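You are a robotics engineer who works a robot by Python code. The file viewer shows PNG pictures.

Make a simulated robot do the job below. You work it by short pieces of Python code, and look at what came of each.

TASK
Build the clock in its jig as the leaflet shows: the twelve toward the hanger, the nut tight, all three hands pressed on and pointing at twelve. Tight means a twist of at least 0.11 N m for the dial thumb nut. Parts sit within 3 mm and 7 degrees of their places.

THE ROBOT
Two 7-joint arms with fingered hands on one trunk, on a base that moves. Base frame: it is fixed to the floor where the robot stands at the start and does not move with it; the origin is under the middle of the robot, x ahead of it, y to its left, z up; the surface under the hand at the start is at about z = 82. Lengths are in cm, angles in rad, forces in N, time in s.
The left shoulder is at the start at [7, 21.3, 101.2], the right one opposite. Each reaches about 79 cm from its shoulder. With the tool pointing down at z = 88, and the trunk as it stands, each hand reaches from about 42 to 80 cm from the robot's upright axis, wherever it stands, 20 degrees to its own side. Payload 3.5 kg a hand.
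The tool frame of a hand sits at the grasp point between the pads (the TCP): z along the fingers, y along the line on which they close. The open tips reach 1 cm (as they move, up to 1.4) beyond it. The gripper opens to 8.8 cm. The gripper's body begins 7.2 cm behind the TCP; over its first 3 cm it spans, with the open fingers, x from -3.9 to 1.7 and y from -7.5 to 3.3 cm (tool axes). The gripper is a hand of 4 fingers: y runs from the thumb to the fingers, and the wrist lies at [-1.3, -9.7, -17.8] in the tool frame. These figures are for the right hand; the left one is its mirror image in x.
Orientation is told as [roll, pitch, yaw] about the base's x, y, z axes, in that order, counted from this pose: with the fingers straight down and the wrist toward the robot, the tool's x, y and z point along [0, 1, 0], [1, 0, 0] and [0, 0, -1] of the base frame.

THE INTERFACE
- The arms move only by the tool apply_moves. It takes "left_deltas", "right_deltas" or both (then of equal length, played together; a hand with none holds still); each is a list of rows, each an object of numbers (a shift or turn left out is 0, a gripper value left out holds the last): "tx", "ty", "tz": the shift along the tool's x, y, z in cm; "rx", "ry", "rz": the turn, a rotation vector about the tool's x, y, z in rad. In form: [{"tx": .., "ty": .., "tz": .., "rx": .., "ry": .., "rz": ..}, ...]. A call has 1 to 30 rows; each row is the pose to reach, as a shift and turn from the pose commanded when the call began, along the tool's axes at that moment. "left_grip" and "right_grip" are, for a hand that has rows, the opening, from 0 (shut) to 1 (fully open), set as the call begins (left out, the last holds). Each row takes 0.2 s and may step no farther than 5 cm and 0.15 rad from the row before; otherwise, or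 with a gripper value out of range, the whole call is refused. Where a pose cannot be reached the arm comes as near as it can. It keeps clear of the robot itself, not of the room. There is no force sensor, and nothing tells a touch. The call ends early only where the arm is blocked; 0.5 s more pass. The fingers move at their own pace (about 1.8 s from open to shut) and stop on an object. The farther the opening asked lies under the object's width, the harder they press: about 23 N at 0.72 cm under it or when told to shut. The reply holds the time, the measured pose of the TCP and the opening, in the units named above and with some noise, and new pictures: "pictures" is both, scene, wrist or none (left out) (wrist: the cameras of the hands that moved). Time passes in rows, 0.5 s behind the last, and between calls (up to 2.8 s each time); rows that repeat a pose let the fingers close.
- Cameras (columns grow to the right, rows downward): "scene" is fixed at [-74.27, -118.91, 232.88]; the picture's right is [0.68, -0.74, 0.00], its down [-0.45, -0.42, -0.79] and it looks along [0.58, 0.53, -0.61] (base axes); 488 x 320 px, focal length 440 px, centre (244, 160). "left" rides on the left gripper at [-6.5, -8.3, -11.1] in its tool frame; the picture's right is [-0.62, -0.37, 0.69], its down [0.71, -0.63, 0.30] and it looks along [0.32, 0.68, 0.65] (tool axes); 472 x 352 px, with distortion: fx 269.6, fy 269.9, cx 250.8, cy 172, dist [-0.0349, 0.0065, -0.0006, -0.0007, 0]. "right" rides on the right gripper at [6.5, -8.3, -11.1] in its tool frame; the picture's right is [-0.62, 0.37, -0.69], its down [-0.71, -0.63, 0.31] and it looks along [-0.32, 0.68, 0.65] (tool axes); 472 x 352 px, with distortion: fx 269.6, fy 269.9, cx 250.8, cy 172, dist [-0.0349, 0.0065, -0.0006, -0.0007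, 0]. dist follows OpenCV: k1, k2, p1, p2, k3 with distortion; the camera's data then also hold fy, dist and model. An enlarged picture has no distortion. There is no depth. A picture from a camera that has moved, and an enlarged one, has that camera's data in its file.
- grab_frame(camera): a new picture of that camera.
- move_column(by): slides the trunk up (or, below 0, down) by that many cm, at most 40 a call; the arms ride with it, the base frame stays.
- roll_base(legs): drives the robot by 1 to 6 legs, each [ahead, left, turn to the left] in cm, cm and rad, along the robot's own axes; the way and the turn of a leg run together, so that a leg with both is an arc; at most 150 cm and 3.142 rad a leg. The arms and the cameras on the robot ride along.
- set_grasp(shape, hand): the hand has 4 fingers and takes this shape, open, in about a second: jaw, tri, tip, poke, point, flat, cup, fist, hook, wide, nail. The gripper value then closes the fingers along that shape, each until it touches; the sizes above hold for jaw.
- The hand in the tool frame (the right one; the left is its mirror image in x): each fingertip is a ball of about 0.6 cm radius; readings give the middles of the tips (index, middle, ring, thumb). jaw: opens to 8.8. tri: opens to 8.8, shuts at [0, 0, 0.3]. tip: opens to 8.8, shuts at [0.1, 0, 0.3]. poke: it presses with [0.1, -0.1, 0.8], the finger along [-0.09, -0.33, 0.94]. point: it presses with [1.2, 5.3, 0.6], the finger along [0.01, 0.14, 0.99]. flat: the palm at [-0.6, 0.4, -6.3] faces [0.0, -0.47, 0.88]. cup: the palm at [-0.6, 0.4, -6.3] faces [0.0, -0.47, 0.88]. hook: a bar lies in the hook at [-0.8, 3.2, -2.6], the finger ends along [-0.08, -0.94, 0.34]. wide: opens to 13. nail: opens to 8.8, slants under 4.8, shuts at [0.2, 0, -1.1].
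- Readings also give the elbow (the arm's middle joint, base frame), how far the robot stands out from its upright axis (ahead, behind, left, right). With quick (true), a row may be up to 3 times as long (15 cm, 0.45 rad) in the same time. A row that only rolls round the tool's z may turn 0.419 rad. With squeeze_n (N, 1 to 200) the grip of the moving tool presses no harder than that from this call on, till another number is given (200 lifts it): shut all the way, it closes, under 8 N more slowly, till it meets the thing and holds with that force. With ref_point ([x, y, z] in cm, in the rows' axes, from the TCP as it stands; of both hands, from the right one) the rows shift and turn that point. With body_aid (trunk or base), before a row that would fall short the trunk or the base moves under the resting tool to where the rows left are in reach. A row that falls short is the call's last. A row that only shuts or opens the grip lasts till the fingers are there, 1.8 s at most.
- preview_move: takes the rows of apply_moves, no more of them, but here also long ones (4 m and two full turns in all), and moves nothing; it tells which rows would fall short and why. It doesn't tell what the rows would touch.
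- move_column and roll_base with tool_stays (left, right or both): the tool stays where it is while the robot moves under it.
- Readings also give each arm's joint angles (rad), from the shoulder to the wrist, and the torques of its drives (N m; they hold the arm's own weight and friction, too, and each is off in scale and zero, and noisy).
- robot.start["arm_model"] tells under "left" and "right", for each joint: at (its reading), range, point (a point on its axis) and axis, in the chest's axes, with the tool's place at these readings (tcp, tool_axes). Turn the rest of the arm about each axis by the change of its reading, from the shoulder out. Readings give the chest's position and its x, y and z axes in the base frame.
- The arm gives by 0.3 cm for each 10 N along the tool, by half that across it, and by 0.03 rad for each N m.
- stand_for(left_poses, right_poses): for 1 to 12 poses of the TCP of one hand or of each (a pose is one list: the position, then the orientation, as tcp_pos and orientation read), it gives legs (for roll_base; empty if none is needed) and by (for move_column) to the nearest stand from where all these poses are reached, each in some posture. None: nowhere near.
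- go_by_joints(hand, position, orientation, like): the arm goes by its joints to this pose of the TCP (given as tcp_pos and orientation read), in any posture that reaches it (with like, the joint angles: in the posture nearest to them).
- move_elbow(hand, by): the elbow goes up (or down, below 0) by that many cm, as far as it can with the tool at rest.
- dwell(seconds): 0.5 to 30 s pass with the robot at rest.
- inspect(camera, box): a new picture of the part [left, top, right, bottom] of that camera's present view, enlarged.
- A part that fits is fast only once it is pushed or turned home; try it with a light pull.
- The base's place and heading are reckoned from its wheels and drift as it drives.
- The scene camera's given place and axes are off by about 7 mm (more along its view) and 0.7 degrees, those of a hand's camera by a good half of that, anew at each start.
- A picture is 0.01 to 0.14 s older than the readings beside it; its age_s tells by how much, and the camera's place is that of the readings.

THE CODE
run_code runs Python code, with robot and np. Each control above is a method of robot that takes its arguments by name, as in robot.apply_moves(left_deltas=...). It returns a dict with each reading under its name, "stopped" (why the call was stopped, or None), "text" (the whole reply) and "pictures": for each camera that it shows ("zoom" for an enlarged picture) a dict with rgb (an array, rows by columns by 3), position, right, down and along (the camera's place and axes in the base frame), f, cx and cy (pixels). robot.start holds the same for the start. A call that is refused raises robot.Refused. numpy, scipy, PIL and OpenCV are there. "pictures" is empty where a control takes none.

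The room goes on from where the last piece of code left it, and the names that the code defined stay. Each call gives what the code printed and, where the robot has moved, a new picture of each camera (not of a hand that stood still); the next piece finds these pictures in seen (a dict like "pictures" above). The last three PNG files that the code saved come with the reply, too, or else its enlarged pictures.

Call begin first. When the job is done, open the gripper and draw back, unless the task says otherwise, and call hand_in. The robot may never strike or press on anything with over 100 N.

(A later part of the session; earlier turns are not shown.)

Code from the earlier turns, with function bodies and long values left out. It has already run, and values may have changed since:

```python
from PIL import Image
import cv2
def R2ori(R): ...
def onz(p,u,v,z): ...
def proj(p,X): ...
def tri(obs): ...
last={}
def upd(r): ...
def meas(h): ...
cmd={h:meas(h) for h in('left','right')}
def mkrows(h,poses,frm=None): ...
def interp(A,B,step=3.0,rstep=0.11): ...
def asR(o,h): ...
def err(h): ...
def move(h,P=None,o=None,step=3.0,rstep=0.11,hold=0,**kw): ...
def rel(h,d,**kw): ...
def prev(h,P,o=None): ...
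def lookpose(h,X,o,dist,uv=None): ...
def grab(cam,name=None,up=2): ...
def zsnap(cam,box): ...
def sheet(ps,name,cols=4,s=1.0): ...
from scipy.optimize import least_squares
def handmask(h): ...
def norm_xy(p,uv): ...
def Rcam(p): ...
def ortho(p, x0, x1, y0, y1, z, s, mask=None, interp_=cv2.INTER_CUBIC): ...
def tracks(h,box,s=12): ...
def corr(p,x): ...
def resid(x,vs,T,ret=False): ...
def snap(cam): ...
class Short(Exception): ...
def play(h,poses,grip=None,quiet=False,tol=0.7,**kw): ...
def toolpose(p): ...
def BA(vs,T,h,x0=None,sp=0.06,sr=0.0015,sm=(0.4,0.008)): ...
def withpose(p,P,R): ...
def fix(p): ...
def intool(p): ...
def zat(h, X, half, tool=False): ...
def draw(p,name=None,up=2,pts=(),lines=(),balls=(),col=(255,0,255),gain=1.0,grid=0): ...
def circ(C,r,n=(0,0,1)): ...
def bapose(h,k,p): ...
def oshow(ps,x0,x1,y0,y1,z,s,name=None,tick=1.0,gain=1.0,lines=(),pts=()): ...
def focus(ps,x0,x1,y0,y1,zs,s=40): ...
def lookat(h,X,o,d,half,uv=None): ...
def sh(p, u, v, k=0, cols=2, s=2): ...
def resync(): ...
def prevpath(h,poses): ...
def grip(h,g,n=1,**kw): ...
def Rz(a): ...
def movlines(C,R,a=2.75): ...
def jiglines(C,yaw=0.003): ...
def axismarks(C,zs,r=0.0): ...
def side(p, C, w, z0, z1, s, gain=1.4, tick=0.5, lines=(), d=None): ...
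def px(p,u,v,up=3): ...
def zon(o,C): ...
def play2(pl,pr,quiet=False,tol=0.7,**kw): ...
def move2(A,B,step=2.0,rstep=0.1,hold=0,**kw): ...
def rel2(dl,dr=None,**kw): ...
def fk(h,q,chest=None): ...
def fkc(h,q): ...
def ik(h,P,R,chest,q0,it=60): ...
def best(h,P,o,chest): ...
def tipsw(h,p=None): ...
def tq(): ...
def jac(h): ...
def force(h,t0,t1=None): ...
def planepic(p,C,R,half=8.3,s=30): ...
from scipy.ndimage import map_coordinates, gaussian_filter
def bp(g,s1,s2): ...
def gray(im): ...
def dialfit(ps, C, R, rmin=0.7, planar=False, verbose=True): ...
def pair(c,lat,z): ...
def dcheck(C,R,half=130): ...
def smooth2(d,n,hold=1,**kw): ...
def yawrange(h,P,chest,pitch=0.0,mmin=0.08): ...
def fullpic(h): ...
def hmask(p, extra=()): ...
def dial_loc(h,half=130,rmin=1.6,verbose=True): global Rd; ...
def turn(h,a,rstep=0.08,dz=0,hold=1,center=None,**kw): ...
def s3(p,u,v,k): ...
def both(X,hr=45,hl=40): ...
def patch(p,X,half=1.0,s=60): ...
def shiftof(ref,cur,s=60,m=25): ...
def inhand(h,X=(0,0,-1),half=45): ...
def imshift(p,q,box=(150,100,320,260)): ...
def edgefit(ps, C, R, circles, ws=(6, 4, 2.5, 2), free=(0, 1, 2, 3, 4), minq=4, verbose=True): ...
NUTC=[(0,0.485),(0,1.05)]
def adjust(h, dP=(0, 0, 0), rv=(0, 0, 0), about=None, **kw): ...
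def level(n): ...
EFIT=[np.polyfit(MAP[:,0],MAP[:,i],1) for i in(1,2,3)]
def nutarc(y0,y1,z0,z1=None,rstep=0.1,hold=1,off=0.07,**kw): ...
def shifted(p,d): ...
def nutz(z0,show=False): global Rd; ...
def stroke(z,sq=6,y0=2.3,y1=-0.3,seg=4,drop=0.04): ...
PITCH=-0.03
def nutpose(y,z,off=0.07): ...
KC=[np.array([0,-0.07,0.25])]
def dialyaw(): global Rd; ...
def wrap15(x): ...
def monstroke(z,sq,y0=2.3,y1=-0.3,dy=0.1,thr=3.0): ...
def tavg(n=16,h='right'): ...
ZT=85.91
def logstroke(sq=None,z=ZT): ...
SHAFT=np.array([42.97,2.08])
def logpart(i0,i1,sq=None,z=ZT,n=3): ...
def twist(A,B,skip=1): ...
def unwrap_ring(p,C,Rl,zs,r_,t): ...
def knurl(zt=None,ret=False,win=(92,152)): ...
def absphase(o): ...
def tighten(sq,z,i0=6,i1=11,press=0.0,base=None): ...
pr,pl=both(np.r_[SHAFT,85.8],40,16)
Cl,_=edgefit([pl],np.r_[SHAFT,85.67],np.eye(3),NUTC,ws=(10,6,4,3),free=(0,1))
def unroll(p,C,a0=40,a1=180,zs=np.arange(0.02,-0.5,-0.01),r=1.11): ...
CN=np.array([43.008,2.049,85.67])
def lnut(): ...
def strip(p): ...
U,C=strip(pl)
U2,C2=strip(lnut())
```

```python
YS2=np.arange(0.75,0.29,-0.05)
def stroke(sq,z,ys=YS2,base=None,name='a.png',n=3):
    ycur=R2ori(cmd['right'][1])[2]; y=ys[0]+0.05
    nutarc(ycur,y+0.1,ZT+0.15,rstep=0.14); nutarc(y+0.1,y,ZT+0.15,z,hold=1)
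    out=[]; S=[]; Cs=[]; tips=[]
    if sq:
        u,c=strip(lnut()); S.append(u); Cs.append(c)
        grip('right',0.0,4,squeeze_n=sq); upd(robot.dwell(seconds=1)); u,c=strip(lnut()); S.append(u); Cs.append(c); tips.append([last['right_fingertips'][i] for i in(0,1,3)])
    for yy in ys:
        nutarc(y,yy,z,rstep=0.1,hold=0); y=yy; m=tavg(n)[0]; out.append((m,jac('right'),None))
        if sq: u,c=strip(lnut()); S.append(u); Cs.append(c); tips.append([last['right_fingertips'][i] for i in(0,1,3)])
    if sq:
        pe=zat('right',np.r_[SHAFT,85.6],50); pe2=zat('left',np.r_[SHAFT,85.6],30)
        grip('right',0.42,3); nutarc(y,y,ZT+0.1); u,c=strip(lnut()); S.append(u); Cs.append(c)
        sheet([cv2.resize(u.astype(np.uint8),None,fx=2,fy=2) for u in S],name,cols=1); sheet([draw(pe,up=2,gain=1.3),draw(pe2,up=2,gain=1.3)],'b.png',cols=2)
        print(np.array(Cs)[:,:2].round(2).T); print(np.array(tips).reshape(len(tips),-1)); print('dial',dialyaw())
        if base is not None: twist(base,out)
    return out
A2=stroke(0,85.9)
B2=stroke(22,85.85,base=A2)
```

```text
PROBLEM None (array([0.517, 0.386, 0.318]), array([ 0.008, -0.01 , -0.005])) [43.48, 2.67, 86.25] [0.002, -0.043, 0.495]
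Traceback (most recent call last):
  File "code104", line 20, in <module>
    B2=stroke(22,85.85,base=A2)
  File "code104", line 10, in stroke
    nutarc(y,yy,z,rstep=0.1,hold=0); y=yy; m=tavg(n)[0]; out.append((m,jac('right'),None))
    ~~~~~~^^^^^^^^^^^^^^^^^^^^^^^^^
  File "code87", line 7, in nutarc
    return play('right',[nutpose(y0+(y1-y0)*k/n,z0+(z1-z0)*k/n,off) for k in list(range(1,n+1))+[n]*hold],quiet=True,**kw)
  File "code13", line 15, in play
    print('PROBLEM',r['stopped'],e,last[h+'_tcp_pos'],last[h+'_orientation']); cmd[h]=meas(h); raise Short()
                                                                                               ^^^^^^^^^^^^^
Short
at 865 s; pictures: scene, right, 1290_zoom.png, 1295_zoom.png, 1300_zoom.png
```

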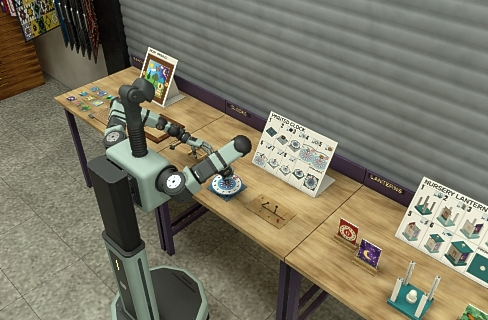

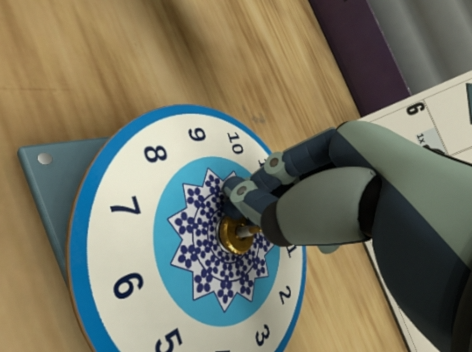

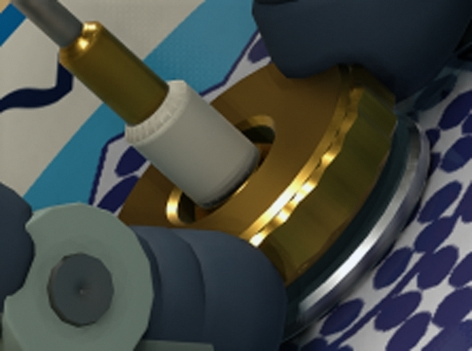

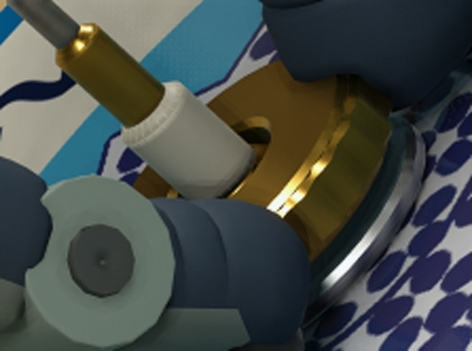

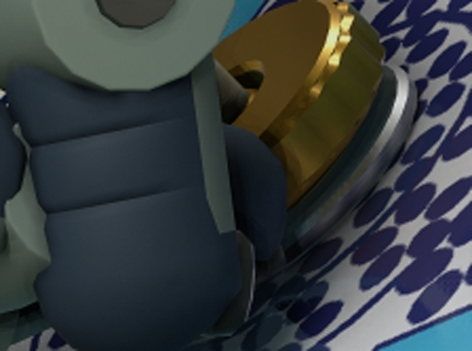

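```python
print(last['right_fingertips'],last['right_opening'])
p0=zat('right',np.r_[SHAFT,85.6],50)
grip('right',0.45,4)
print(last['right_fingertips'],last['right_opening'],meas('right')[0])
pr,pl=both(np.r_[SHAFT,85.8],60,40)
sheet([draw(p0,up=2,gain=1.2),draw(pr,up=2,gain=1.2),draw(pl,up=2,gain=1.2)],'a.png',cols=2)
print(dialyaw())
```

```text
[[0.82, -0.26, 0.14], [-0.65, 0.16, 0.1], [-2.1, -0.19, -5.51], [1.64, 0.63, -0.42]] 0.01
PROBLEM None (array([-0.57, -0.35, -0.42]), array([-0.006,  0.007,  0.004])) [42.91, 2.32, 85.83] [0.0, -0.034, 0.499]
Traceback (most recent call last):
  File "code105", line 3, in <module>
    grip('right',0.45,4)
    ~~~~^^^^^^^^^^^^^^^^
  File "code24", line 3, in grip
    r=play(h,[cmd[h]]*n,grip=g,quiet=True,**kw); return r
  File "code13", line 15, in play
    print('PROBLEM',r['stopped'],e,last[h+'_tcp_pos'],last[h+'_orientation']); cmd[h]=meas(h); raise Short()
                                                                                               ^^^^^^^^^^^^^
Short
at 867 s; pictures: scene, right, 1303_zoom.png
```

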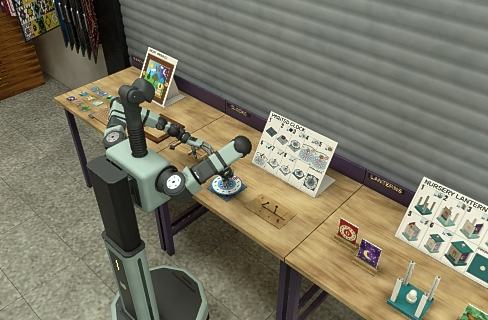

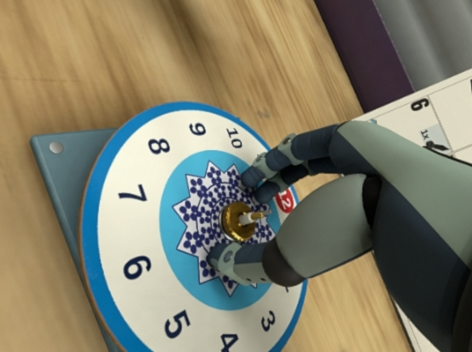

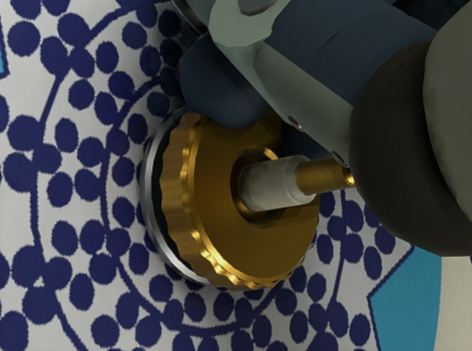

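```python
print(last['right_fingertips'],last['right_opening'],meas('right')[0])
cmd['right']=nutpose(0.5,85.85); print(cmd['right'][0])
nutarc(0.5,0.5,86.2)
pr,pl=both(np.r_[SHAFT,85.8],60,30)
sheet([draw(pr,up=2,gain=1.2),draw(pl,up=2,gain=1.2)],'a.png',cols=2)
print(dialyaw())
U3,C3=strip(lnut()); print(C3)
sheet([cv2.resize(u.astype(np.uint8),None,fx=3,fy=4) for u in (U2,U3)],'b.png',cols=1)
```

```text
[[0.87, 2.65, 0.33], [-0.71, 2.54, 0.25], [-2.06, -0.61, -4.57], [-0.02, -2.69, 0.18]] 3.98 [42.91  2.32 85.83]
[42.963  2.284 85.932]
(np.float64(-2.54), array([43.07,  2.34, 86.28]))
[43.03   2.147 85.67 ]
at 868 s; pictures: scene, right, a.png, b.png
```

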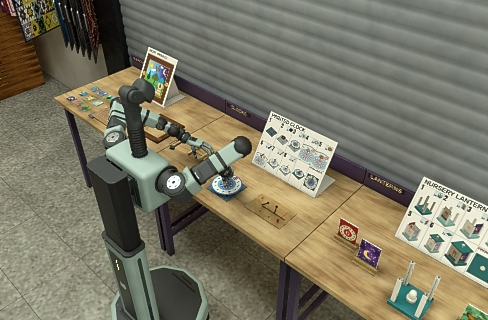

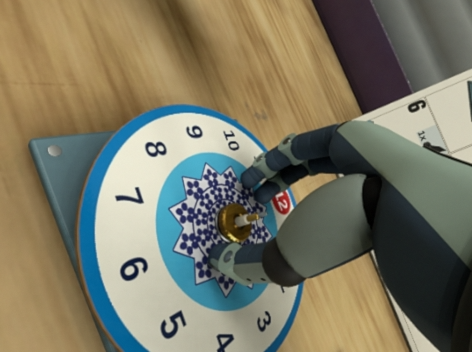

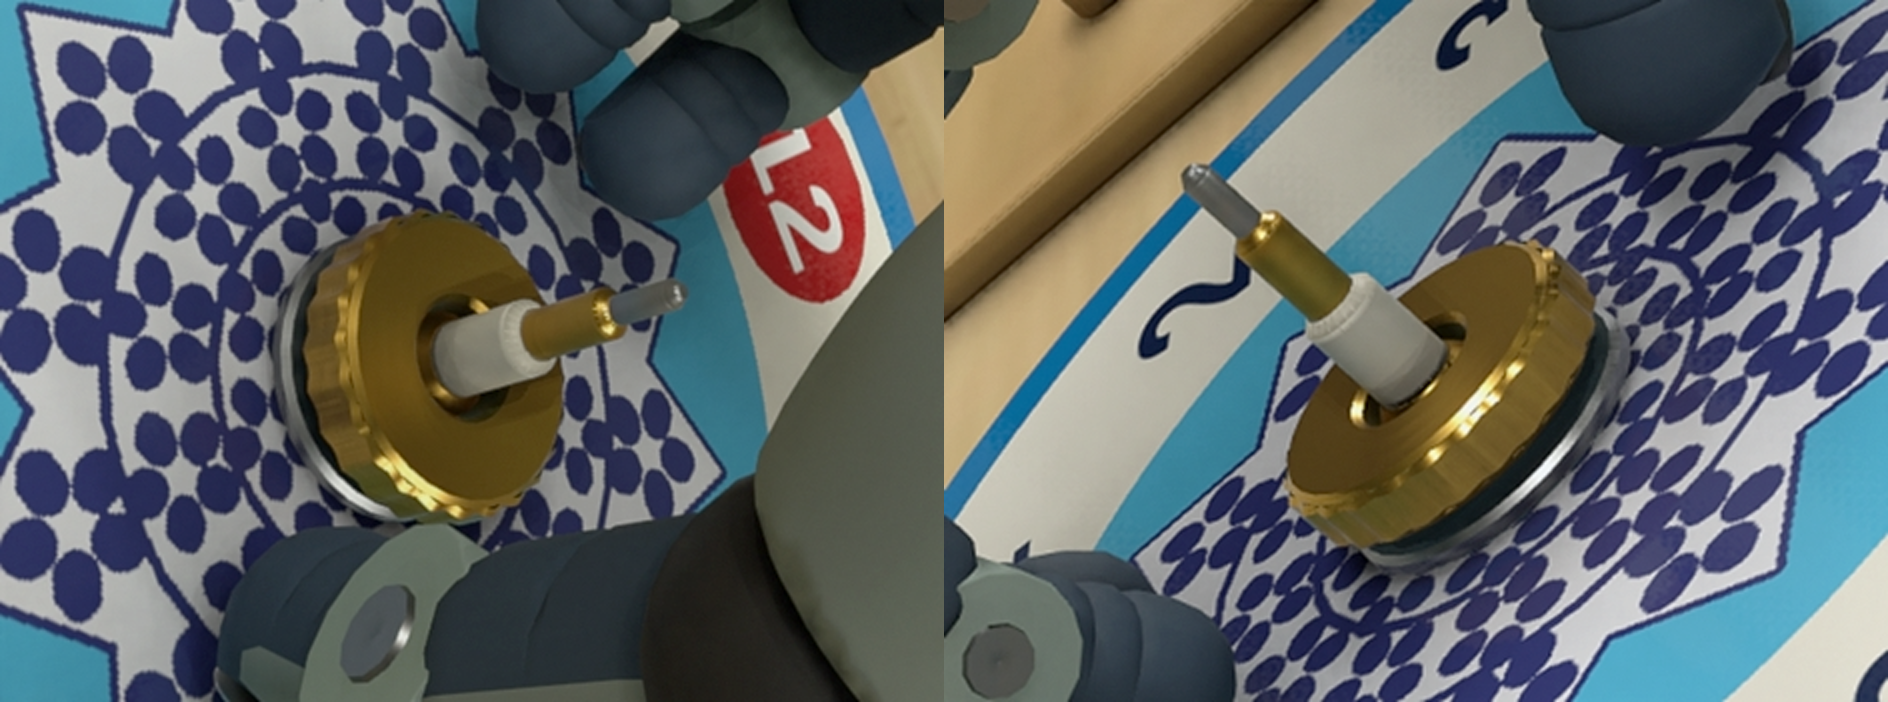

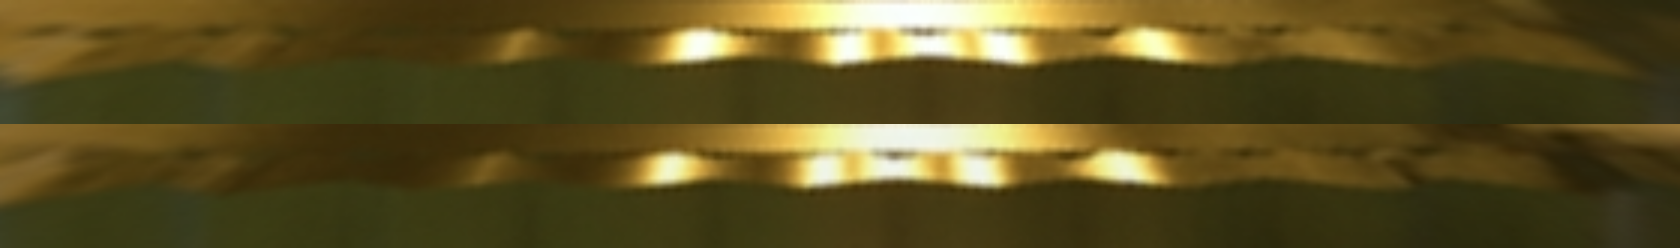

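```python
import os,glob
fs=sorted(glob.glob('pics/*_zoom.png'),key=lambda s:int(os.path.basename(s).split('_')[0])); fs=[f for f in fs if 1268<=int(os.path.basename(f).split('_')[0])<=1300]; print(fs)
ref=lnut(); ims=[np.array(Image.open(f).convert('RGB')) for f in fs]; sheet(ims,'a.png',cols=4)
S=[]
for im in ims:
    p=dict(ref); p['rgb']=im; u,c=strip(p); S.append(u); print(c)
sheet([cv2.resize(u.astype(np.uint8),None,fx=3,fy=3) for u in [U2]+S+[U3]],'b.png',cols=1)
```

```text
['pics/1272_zoom.png', 'pics/1275_zoom.png', 'pics/1280_zoom.png', 'pics/1285_zoom.png', 'pics/1290_zoom.png', 'pics/1295_zoom.png', 'pics/1300_zoom.png']
[43.001  1.936 85.67 ]
[43.025  1.957 85.67 ]
[43.009  1.909 85.67 ]
[42.953  2.004 85.67 ]
[42.981  1.997 85.67 ]
[43.011  1.963 85.67 ]
[42.999  2.146 85.67 ]
at 868 s; pictures: a.png, b.png
```

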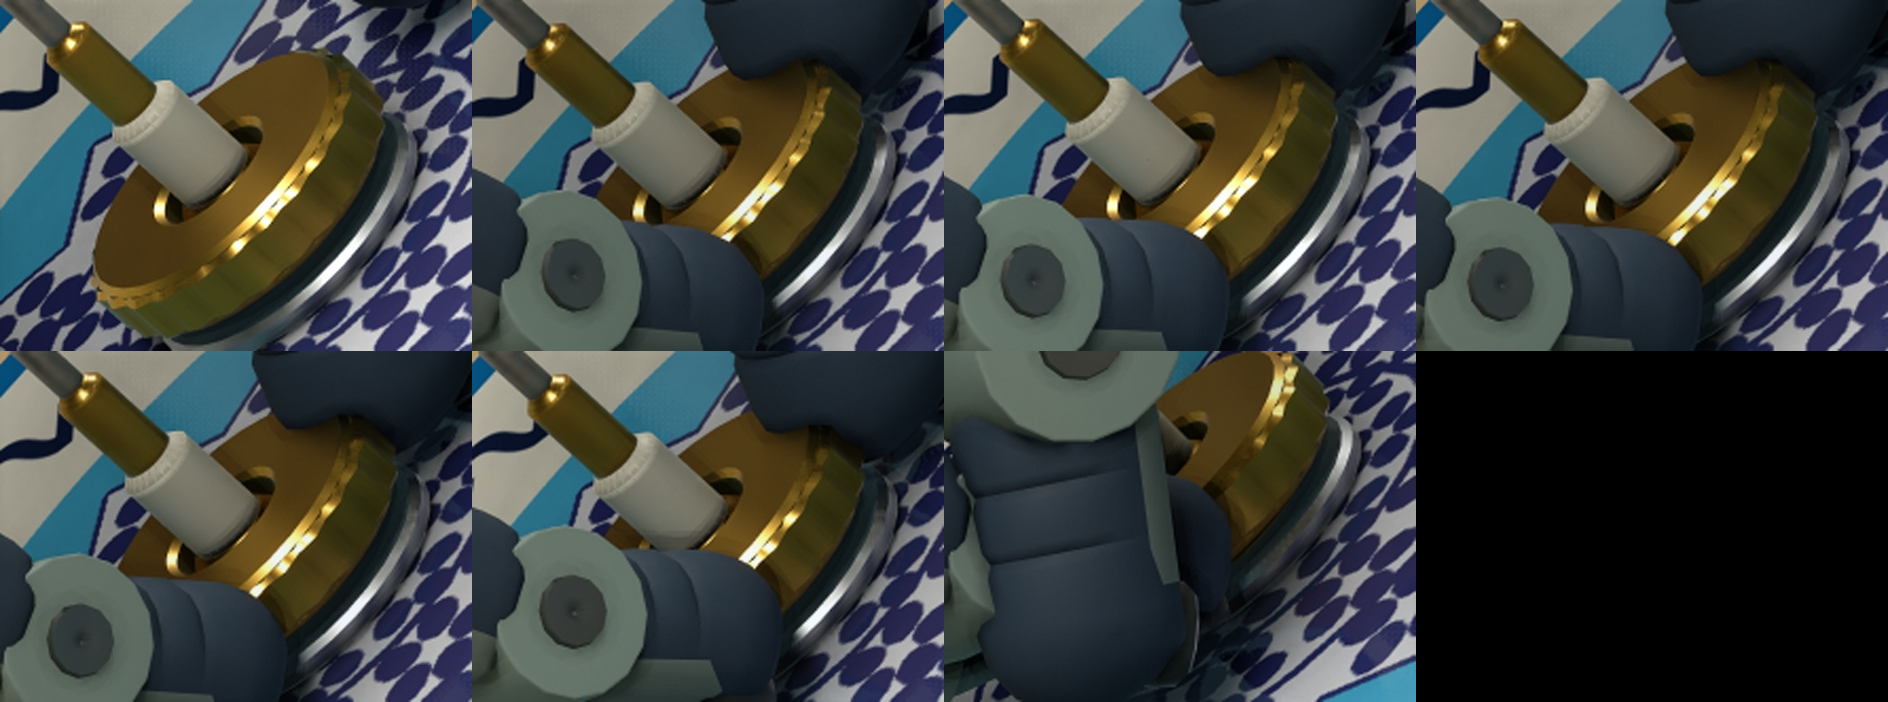

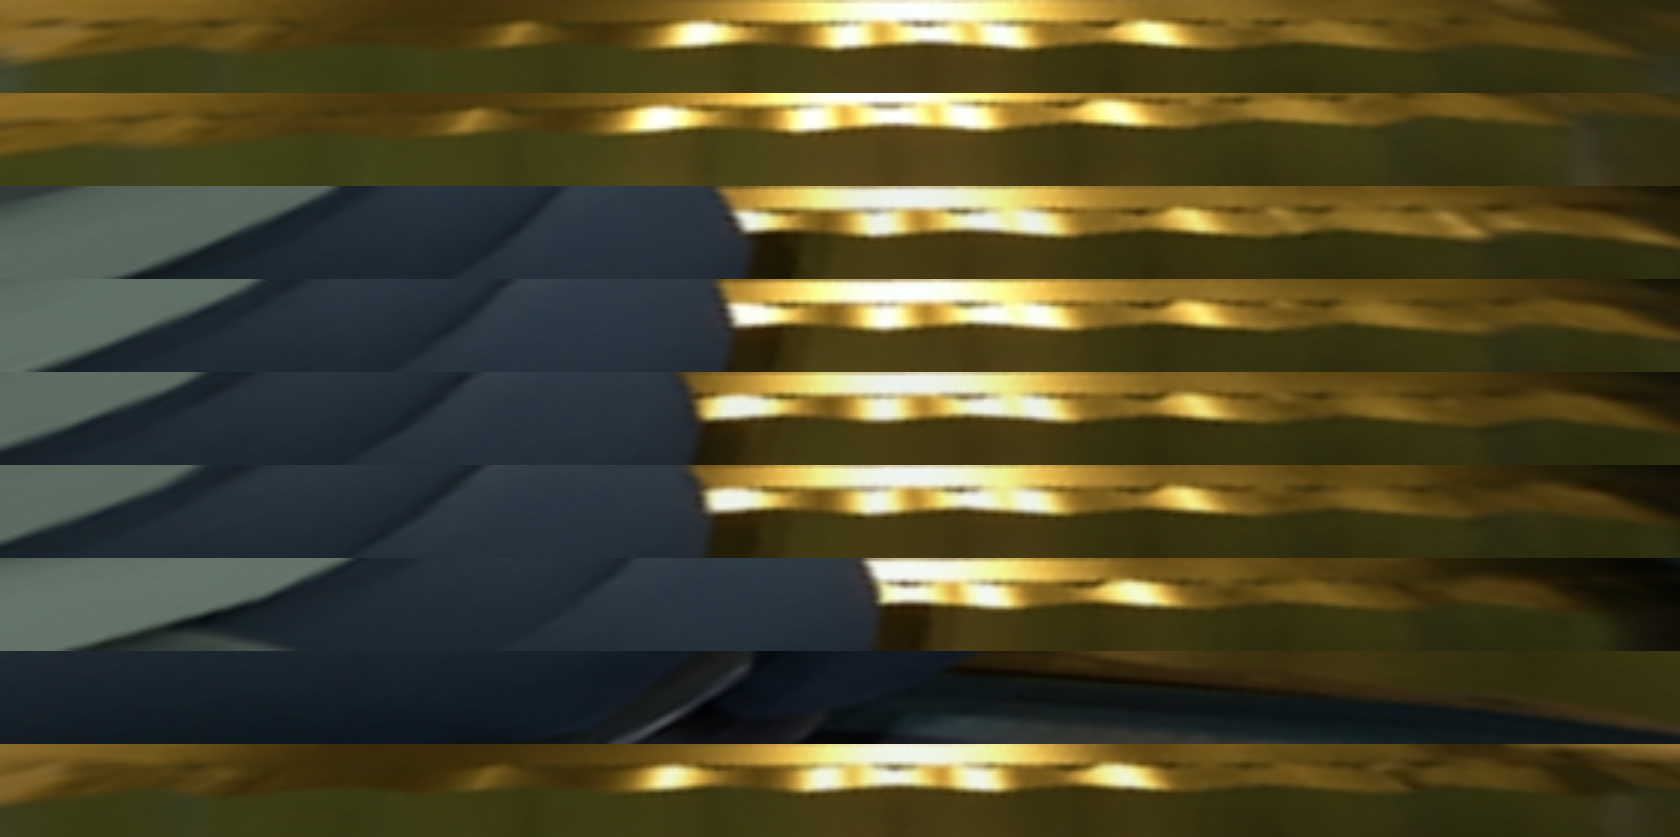

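```python
def tipavg(n=5,h='right'):
    T=[];O=[]
    for i in range(n):
        upd(robot.dwell(seconds=0.5)); T.append(last[h+'_fingertips']); O.append(last[h+'_joint torques'])
    return np.mean(T,0),np.mean(O,0)
def nutc(T):
    r_=np.array([0.58,0.58,0.68])+1.125; X=T[[0,1,3],:2]
    s=least_squares(lambda c:np.linalg.norm(X-c[:2],axis=1)-r_+c[2],[0,0,0.1]); return s.x
nutarc(0.5,0.55,86.1); nutarc(0.55,0.45,86.1,85.87)
T0,m0=tipavg(); print(T0[[0,1,3]].round(2))
grip('right',0.0,6,squeeze_n=4); upd(robot.dwell(seconds=2))
T1,m1=tipavg(); print(T1[[0,1,3]].round(2),'centre, penetration',nutc(T1).round(3))
twist([(m0,jac('right'),None)]*2,[(m1,None,None)]*2)
pr,pl=both(np.r_[SHAFT,85.6],50,22)
sheet([draw(pr,up=2,gain=1.2),draw(pl,up=2,gain=1.2)],'a.png',cols=2)
```

```text
[[ 0.87  2.65  0.33]
 [-0.71  2.54  0.25]
 [-0.02 -2.69  0.18]]
[[ 0.81  1.11  0.36]
 [-0.69  1.37  0.37]
 [-0.03 -1.68  0.29]] centre, penetration [-0.166 -0.063  0.178]
[[ 0.112 -0.499 -0.338  0.026 -0.038]
 [ 0.112 -0.499 -0.338  0.026 -0.038]]
mean twist 0.026 +- 0.0
at 879 s; pictures: scene, right, a.png
```

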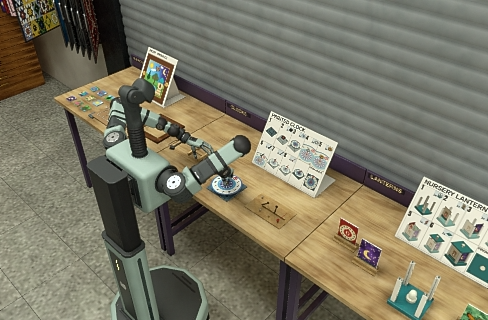

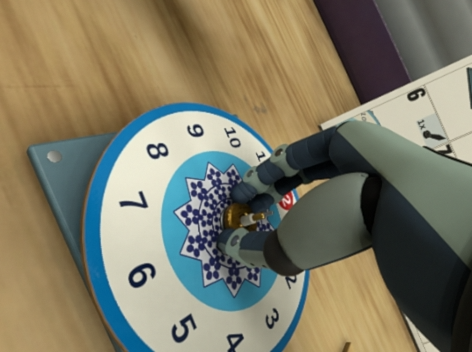

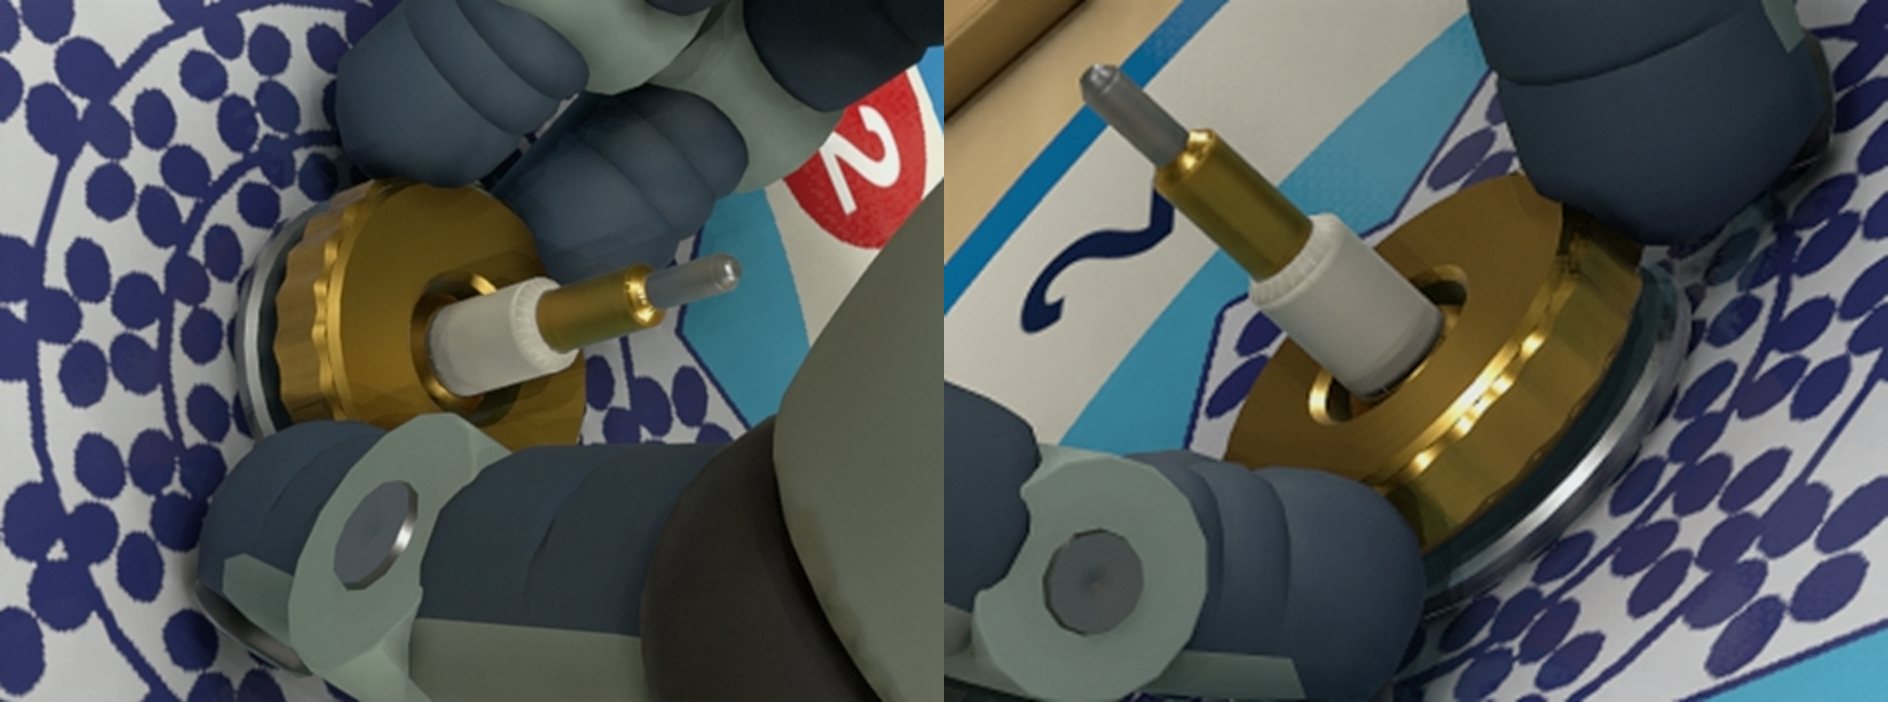

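```python
grip('right',0.42,3)
SH0=SHAFT.copy(); SHAFT=SH0+cmd['right'][1][:2,0]*(-0.19); print(SHAFT)
nutarc(0.45,0.45,85.87)
base=dict(f=269.6,fy=269.9,cx=250.8,cy=172.0,dist=np.array([-0.0349,0.0065,-0.0006,-0.0007,0]),hand='left')
u,v=proj(withpose(base,*meas('left')),np.r_[43.0,2.08,85.55])[0]; LBOX=[round(u-16),round(v-12),round(u+16),round(v+12)]
REF=fix(zsnap('left',LBOX)); CR,_=edgefit([REF],CN,np.eye(3),NUTC,ws=(12,6,4,3),free=(0,1))
def kphase(p,win=(85,150)):
    u0,v0=np.round(proj(REF,CR+[0,0,0.25])[0]).astype(int); a=gray(REF['rgb']).astype(np.float32); b=gray(p['rgb']).astype(np.float32)
    a=gaussian_filter(a,1)-gaussian_filter(a,6); b=gaussian_filter(b,1)-gaussian_filter(b,6)
    t=a[v0-45:v0+40,u0-45:u0+55]; m=cv2.matchTemplate(b[v0-75:v0+70,u0-75:u0+85],t,cv2.TM_CCOEFF_NORMED); j,i=np.unravel_index(m.argmax(),m.shape)
    sub=lambda a,b,c:0.5*(a-c)/(a-2*b+c)
    du=i-30+(sub(*m[j,i-1:i+2]) if 0<i<60 else 0); dv=j-30+(sub(*m[j-1:j+2,i]) if 0<j<60 else 0)
    q=dict(REF); q['rgb']=cv2.warpAffine(np.asarray(p['rgb']),np.float32([[1,0,-du],[0,1,-dv]]),p['rgb'].shape[1::-1],flags=cv2.INTER_CUBIC)
    U=unroll(q,CR,zs=np.arange(0.02,-0.62,-0.01)); ang=np.arange(40,180,0.25); w=(ang>=win[0])&(ang<=win[1])
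    s=np.log(U[22:38].mean((0,2))+5); s=s-gaussian_filter(s,24); c=(s[w]*np.hanning(w.sum())*np.exp(24j*np.radians(ang[w]))).sum()/w.sum()
    return round(float(np.degrees(np.angle(c))/24),2),round(float(abs(c))*100,2),(round(float(du),1),round(float(dv),1)),U
def lph():
    return kphase(zsnap('left',LBOX))
o=[lph() for i in range(3)]; print([x[:3] for x in o])
sheet([draw(REF,up=2,lines=[circ(CR,1.05,[0,0,1])])],'b.png',cols=1)
sheet([cv2.resize(x[3].astype(np.uint8),None,fx=3,fy=3) for x in o],'a.png',cols=1)
```

```text
[43.053  1.909]
fit [42.985  2.103 85.67 ] normal [0. 0. 1.] tilt deg 0.0 inliers 0.61 115
[(1.31, 1.22, (-0.0, -0.0)), (1.31, 1.25, (0.0, -0.0)), (1.36, 1.23, (0.0, -0.0))]
at 881 s; pictures: scene, right, b.png, a.png
```

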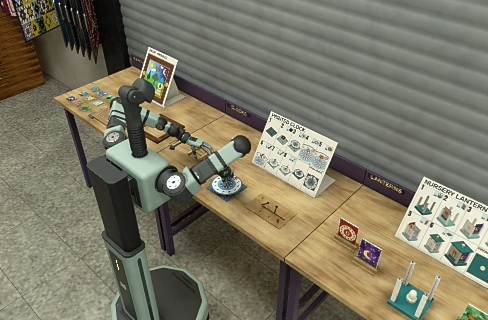

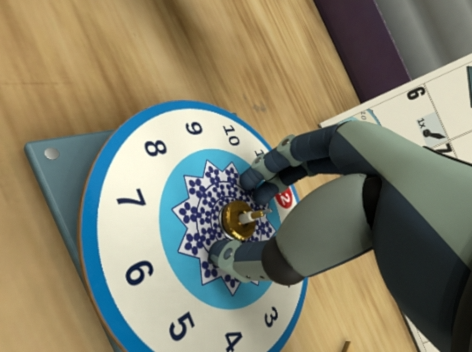

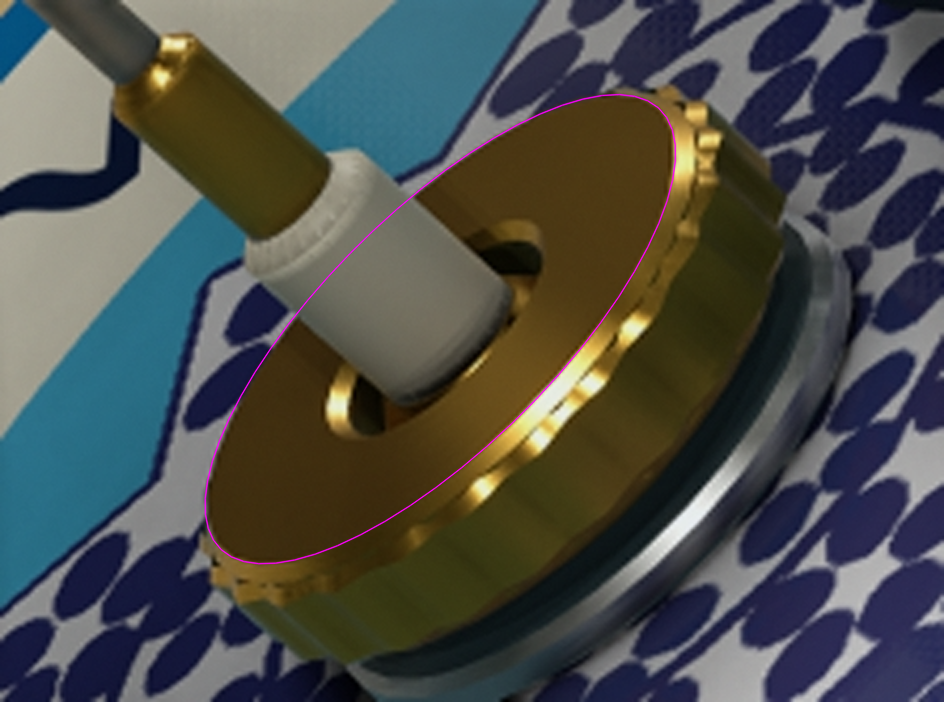

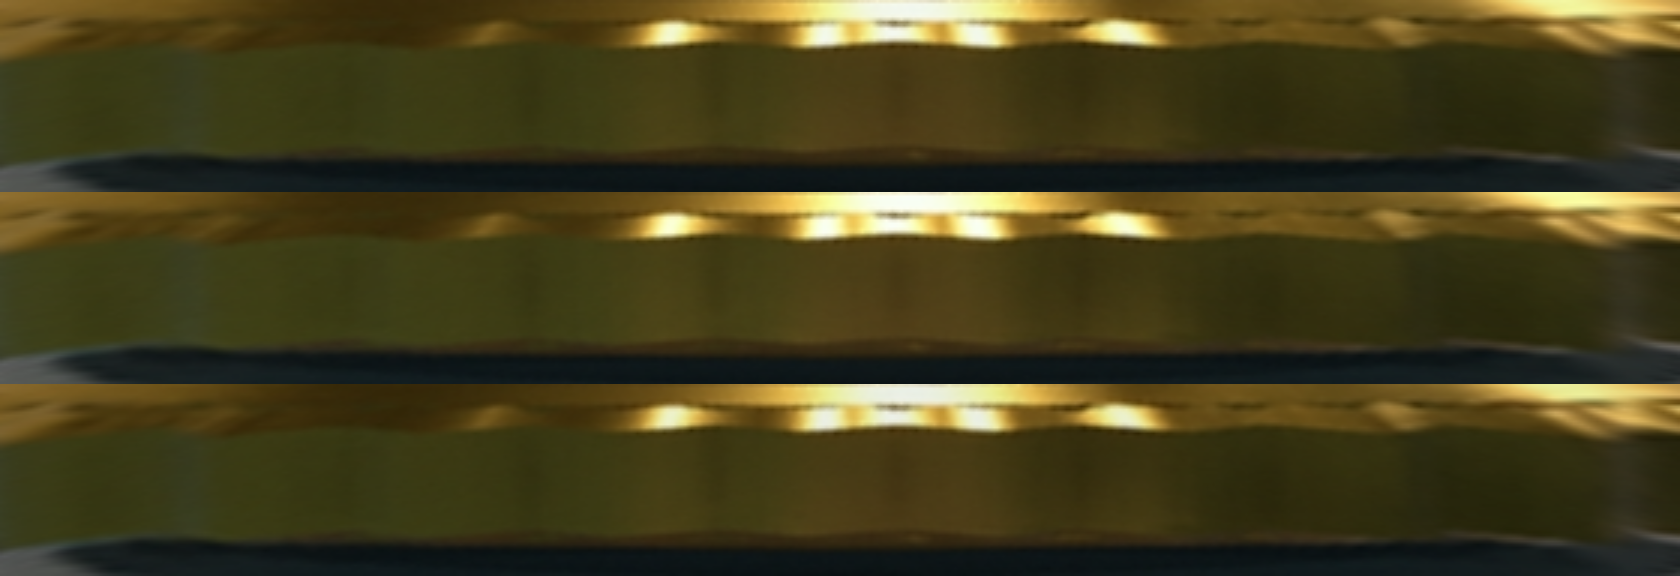

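```python
YS3=np.arange(0.40,-0.06,-0.05)
def stroke(sq,z,ys=YS3,base=None,n=3):
    ycur=R2ori(cmd['right'][1])[2]; y=ys[0]+0.05
    nutarc(ycur,y+0.1,ZT+0.15,rstep=0.14); nutarc(y+0.1,y,ZT+0.15,z,hold=1)
    out=[]; S=[]
    def rec(tag,T=None):
        o=lph(); S.append(o[3]); T=np.array(last['right_fingertips']) if T is None else T
        print(tag,o[:3],T[[0,1,3]].round(2).tolist(),nutc(T).round(2)); return T
    if sq:
        rec('open '); grip('right',0.0,6,squeeze_n=4); upd(robot.dwell(seconds=1.5)); rec('4 N  ')
        grip('right',0.0,3,squeeze_n=sq); upd(robot.dwell(seconds=0.5)); T=rec('full ')
    for yy in ys:
        nutarc(y,yy,z,rstep=0.1,hold=0); y=yy; T,m=tipavg(n); out.append((m,jac('right'),None))
        if sq:
            rec('%.2f '%y,T)
            if abs(T[3,0])>0.5 or min(T[0,1],T[1,1])<0.85 or T[3,1]>-1.2: print('sliding: stop'); break
    if sq:
        pe=zat('right',np.r_[SHAFT,85.6],50); pe2=zat('left',np.r_[SHAFT,85.6],30)
        grip('right',0.42,3); nutarc(y,y,ZT+0.1); rec('open ')
        sheet([cv2.resize(u[:36].astype(np.uint8),None,fx=2,fy=2) for u in S],'a.png',cols=1); sheet([draw(pe,up=2,gain=1.3),draw(pe2,up=2,gain=1.3)],'b.png',cols=2)
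        print('dial',dialyaw())
        if base is not None: twist(base,out)
    return out
A3=stroke(0,85.9,n=4)
B3=stroke(14,85.85,base=A3)
```

```text
open  (0.66, 1.04, (0.7, 4.9)) [[0.79, 2.4, 0.28], [-0.69, 2.42, 0.39], [-0.18, -2.44, 0.09]] [ 0.02  0.09 -0.73]
4 N   (1.01, 1.15, (2.0, 4.0)) [[0.77, 1.41, 0.37], [-0.68, 1.3, 0.29], [0.03, -1.62, 0.29]] [0.15 0.01 0.17]
full  (0.91, 1.05, (1.3, 4.2)) [[0.8, 1.32, 0.34], [-0.68, 1.3, 0.29], [-0.07, -1.52, 0.2]] [0.08 0.04 0.24]
0.40  (0.76, 1.12, (-0.8, 7.0)) [[0.83, 1.32, 0.32], [-0.68, 1.3, 0.29], [-0.12, -1.46, 0.23]] [0.09 0.07 0.26]
0.35  (0.23, 1.14, (-0.8, 5.5)) [[0.86, 1.27, 0.33], [-0.54, 1.3, 0.31], [-0.07, -1.47, 0.23]] [0.13 0.04 0.28]
0.30  (0.11, 0.98, (-1.1, 7.7)) [[0.8, 1.31, 0.41], [-0.73, 1.12, 0.37], [0.03, -1.5, 0.24]] [0.18 0.02 0.28]
0.25  (0.01, 0.97, (-1.5, 7.6)) [[0.8, 1.27, 0.29], [-0.67, 1.13, 0.4], [0.03, -1.6, 0.22]] [ 0.18 -0.05  0.25]
0.20  (0.05, 1.0, (-1.2, 7.6)) [[0.8, 1.27, 0.29], [-0.7, 1.12, 0.38], [-0.11, -1.54, 0.22]] [ 0.17 -0.03  0.26]
0.15  (-0.07, 1.13, (-1.7, 8.2)) [[0.8, 1.27, 0.29], [-0.72, 1.11, 0.37], [-0.11, -1.5, 0.21]] [ 0.17 -0.    0.28]
0.10  (-0.98, 1.15, (-1.9, 5.0)) [[0.75, 1.17, 0.32], [-0.84, 1.19, 0.46], [0.28, -1.47, 0.31]] [-0.06  0.01  0.29]
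0.05  (-0.01, 1.19, (-6.7, 4.5)) [[0.7, 1.17, 0.32], [-0.67, 1.27, 0.38], [0.02, -1.55, 0.29]] [-0.08 -0.03  0.28]
0.00  (-0.04, 1.28, (-2.4, 2.3)) [[0.61, 1.16, 0.32], [-0.66, 1.18, 0.27], [-0.05, -1.38, 0.25]] [-0.04  0.03  0.4 ]
-0.05  (-0.28, 1.33, (-2.0, 1.7)) [[0.63, 1.18, 0.29], [-0.66, 1.18, 0.27], [-0.02, -1.41, 0.2]] [-0.01  0.02  0.38]
open  (-0.45, 0.98, (-4.2, 3.2)) [[0.82, 2.4, 0.37], [-0.85, 2.43, 0.31], [0.03, -2.51, 0.23]] [-0.06  0.07 -0.78]
dial (np.float64(-3.19), array([43.11,  2.15, 85.97]))
[[ 1.973  0.03  -3.185  0.023 -0.046]
 [-0.13   0.116 -0.105 -0.082  0.067]
 [-1.355  3.137 -0.239 -0.149  0.212]
 [ 0.455  2.543  0.233 -0.141  0.191]
 [ 0.989  2.263  0.518 -0.114  0.165]
 [ 0.67   3.412  0.285 -0.206  0.27 ]
 [ 0.487  0.475  0.145 -0.104  0.098]
 [ 1.761 -0.706 -2.654  0.065 -0.08 ]
 [ 1.788 -0.103 -1.972  0.002 -0.003]
 [-1.111 -0.91   1.275 -0.082  0.035]]
mean twist -0.09 +- 0.026
at 942 s; pictures: scene, right, a.png, b.png
```

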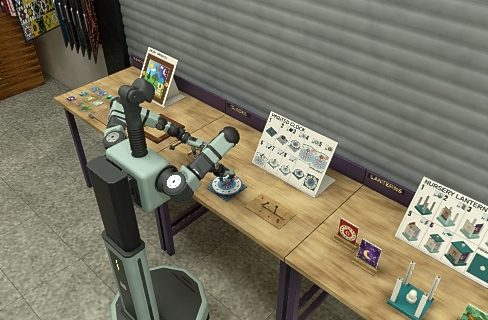

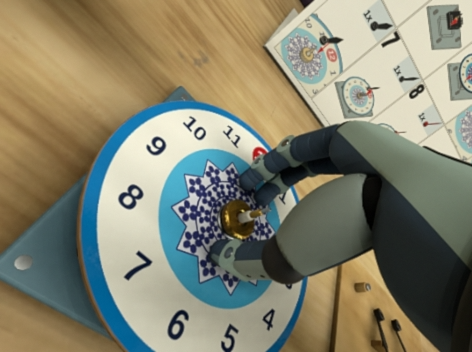

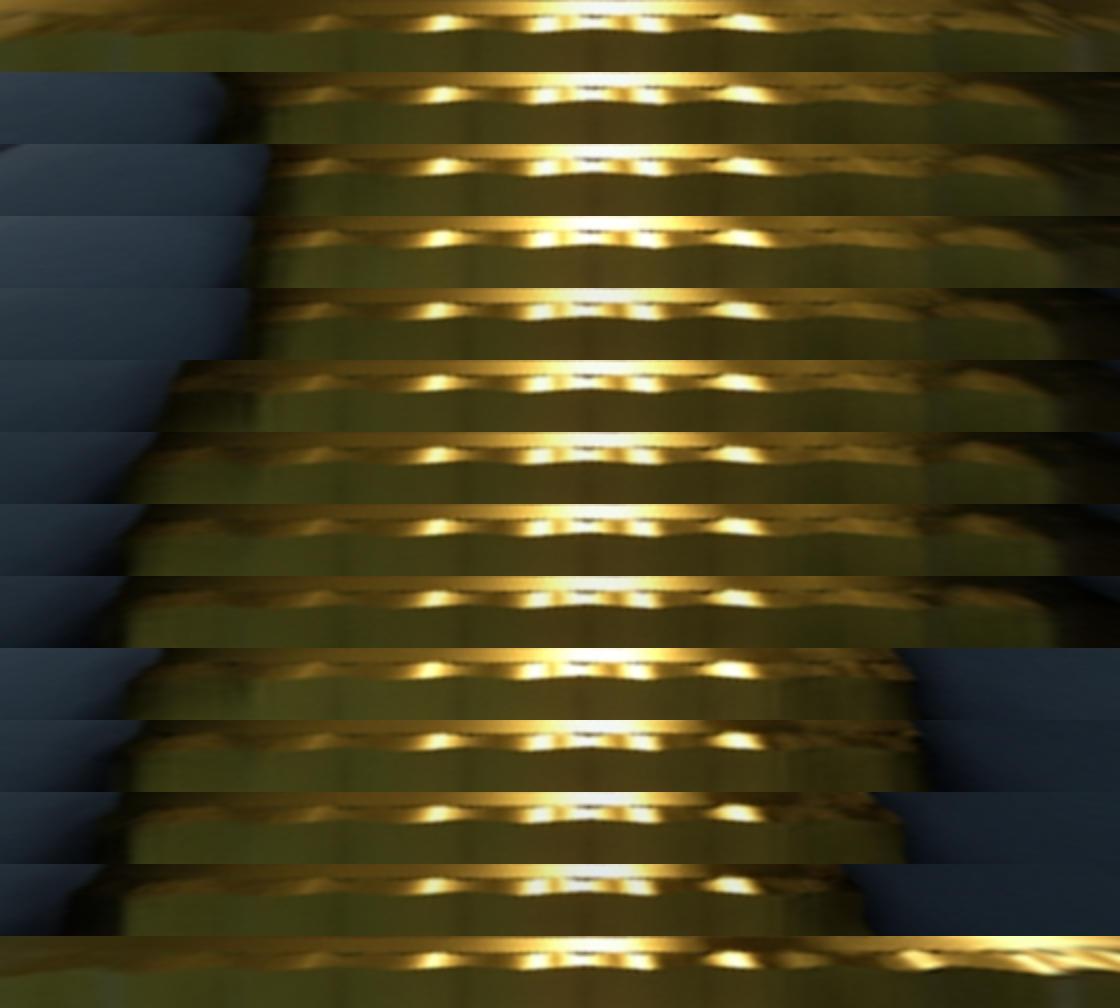

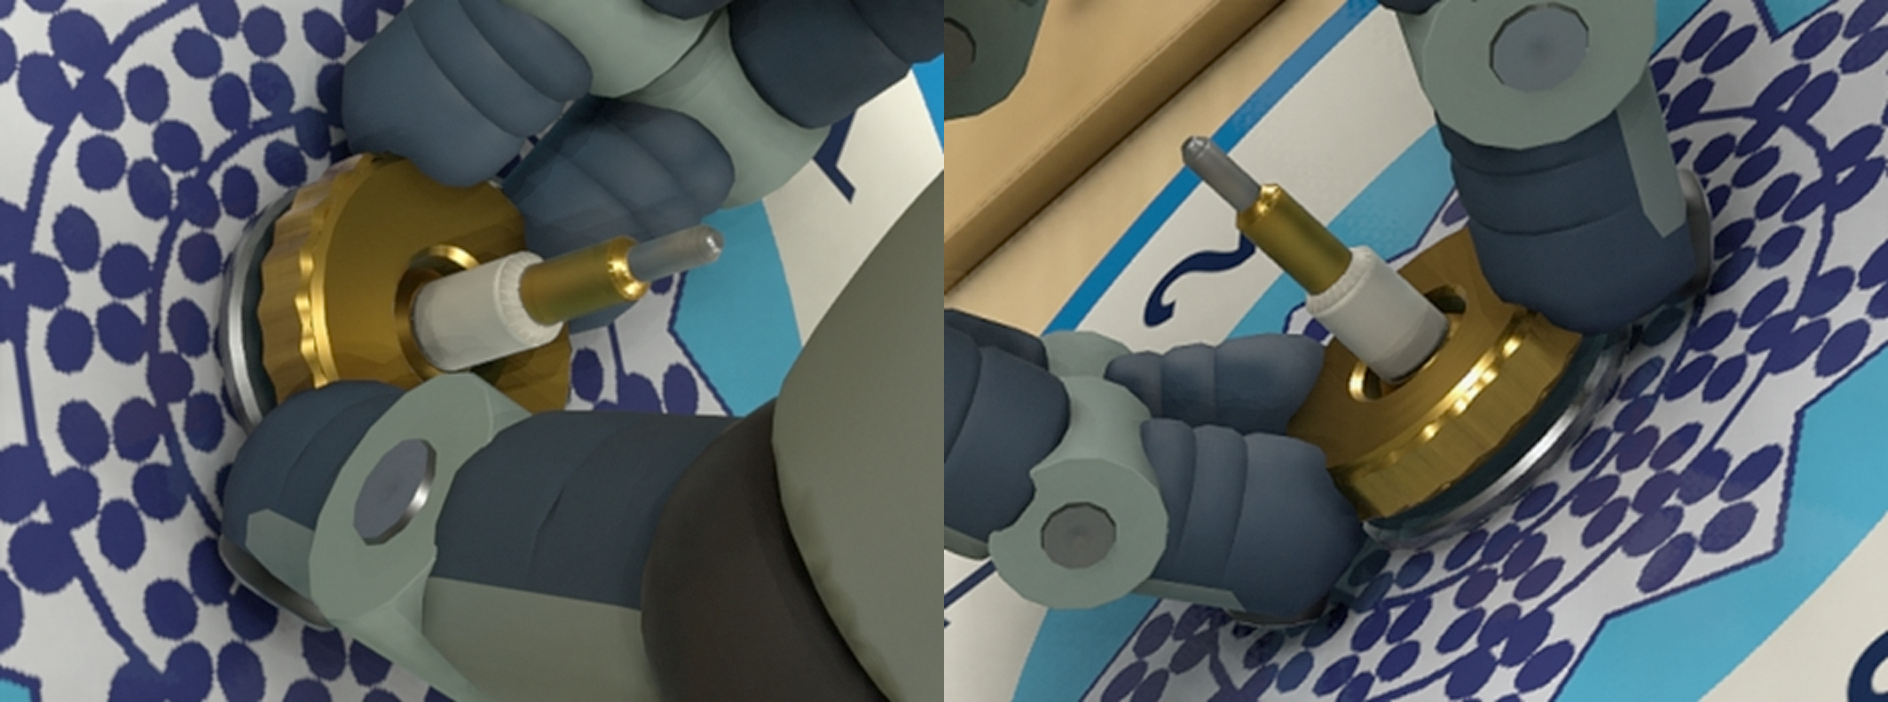

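```python
SHAFT=np.array([42.99,2.09])
move('right',cmd['right'][0]+[0,0,6],step=1.5,squeeze_n=5)
move('right',[43,-12,94],[0,0,0])
p=fullpic('right'); draw(p,'a.png',up=2)
```

```text
right at [43.04, 2.36, 91.82] [0.002, -0.032, -0.059] open 3.64 err [ 0.021  0.285 -0.272] [ 0.002 -0.002 -0.009]
right at [42.9, -12.01, 93.67] [0.0, -0.001, -0.006] open 3.64 err [-0.1  -0.01 -0.33] [-0.    -0.001 -0.006]
at 945 s; pictures: scene, right, a.png
```

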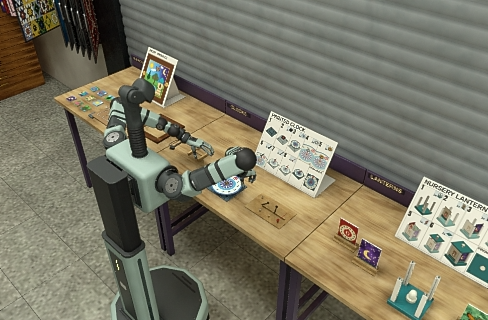

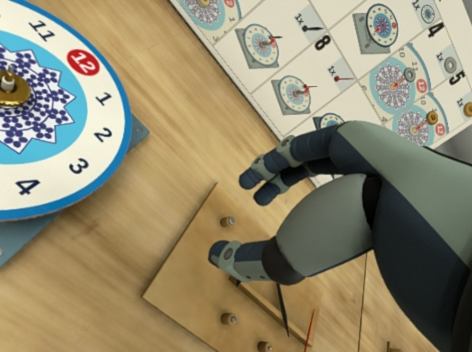

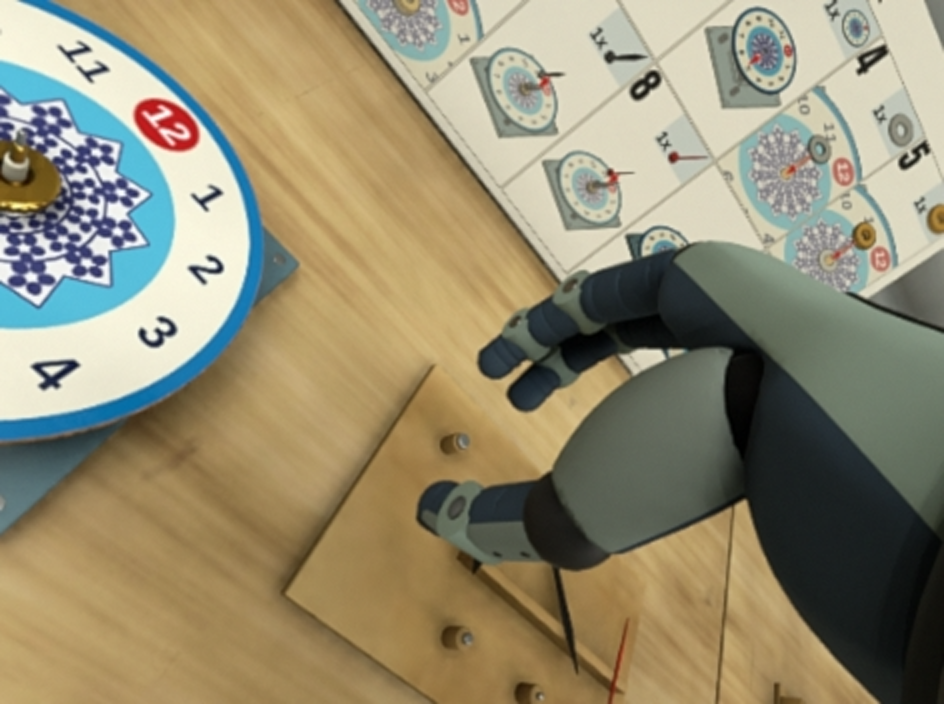

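```python
HH=np.array([46.3,-20.9,83.3]); MH=np.array([46.3,-27.5,83.3]); V={}
for k,y in enumerate([0.0,-1.3]):
    P=lookpose('right',HH,[0,0,y],21,uv=(140,150)); print(P)
    move('right',P,[0,0,y],hold=2); upd(robot.dwell(seconds=0.5))
    V[k]=(zat('right',HH,55),zat('right',MH,60),fullpic('right'))
sheet([draw(V[k][j],up=2,gain=1.3) for j in(0,1) for k in(0,1)],'a.png',cols=2)
```

```text
[ 43.409 -27.271  89.747]
right at [43.25, -27.26, 89.63] [0.001, -0.003, -0.005] open 3.64 err [-0.159  0.011 -0.117] [ 0.001 -0.003 -0.005]
[ 39.388 -19.819  89.747]
right at [39.42, -19.79, 89.81] [0.003, -0.002, -1.304] open 3.64 err [0.032 0.029 0.063] [-0.001 -0.003 -0.004]
at 952 s; pictures: scene, right, a.png
```

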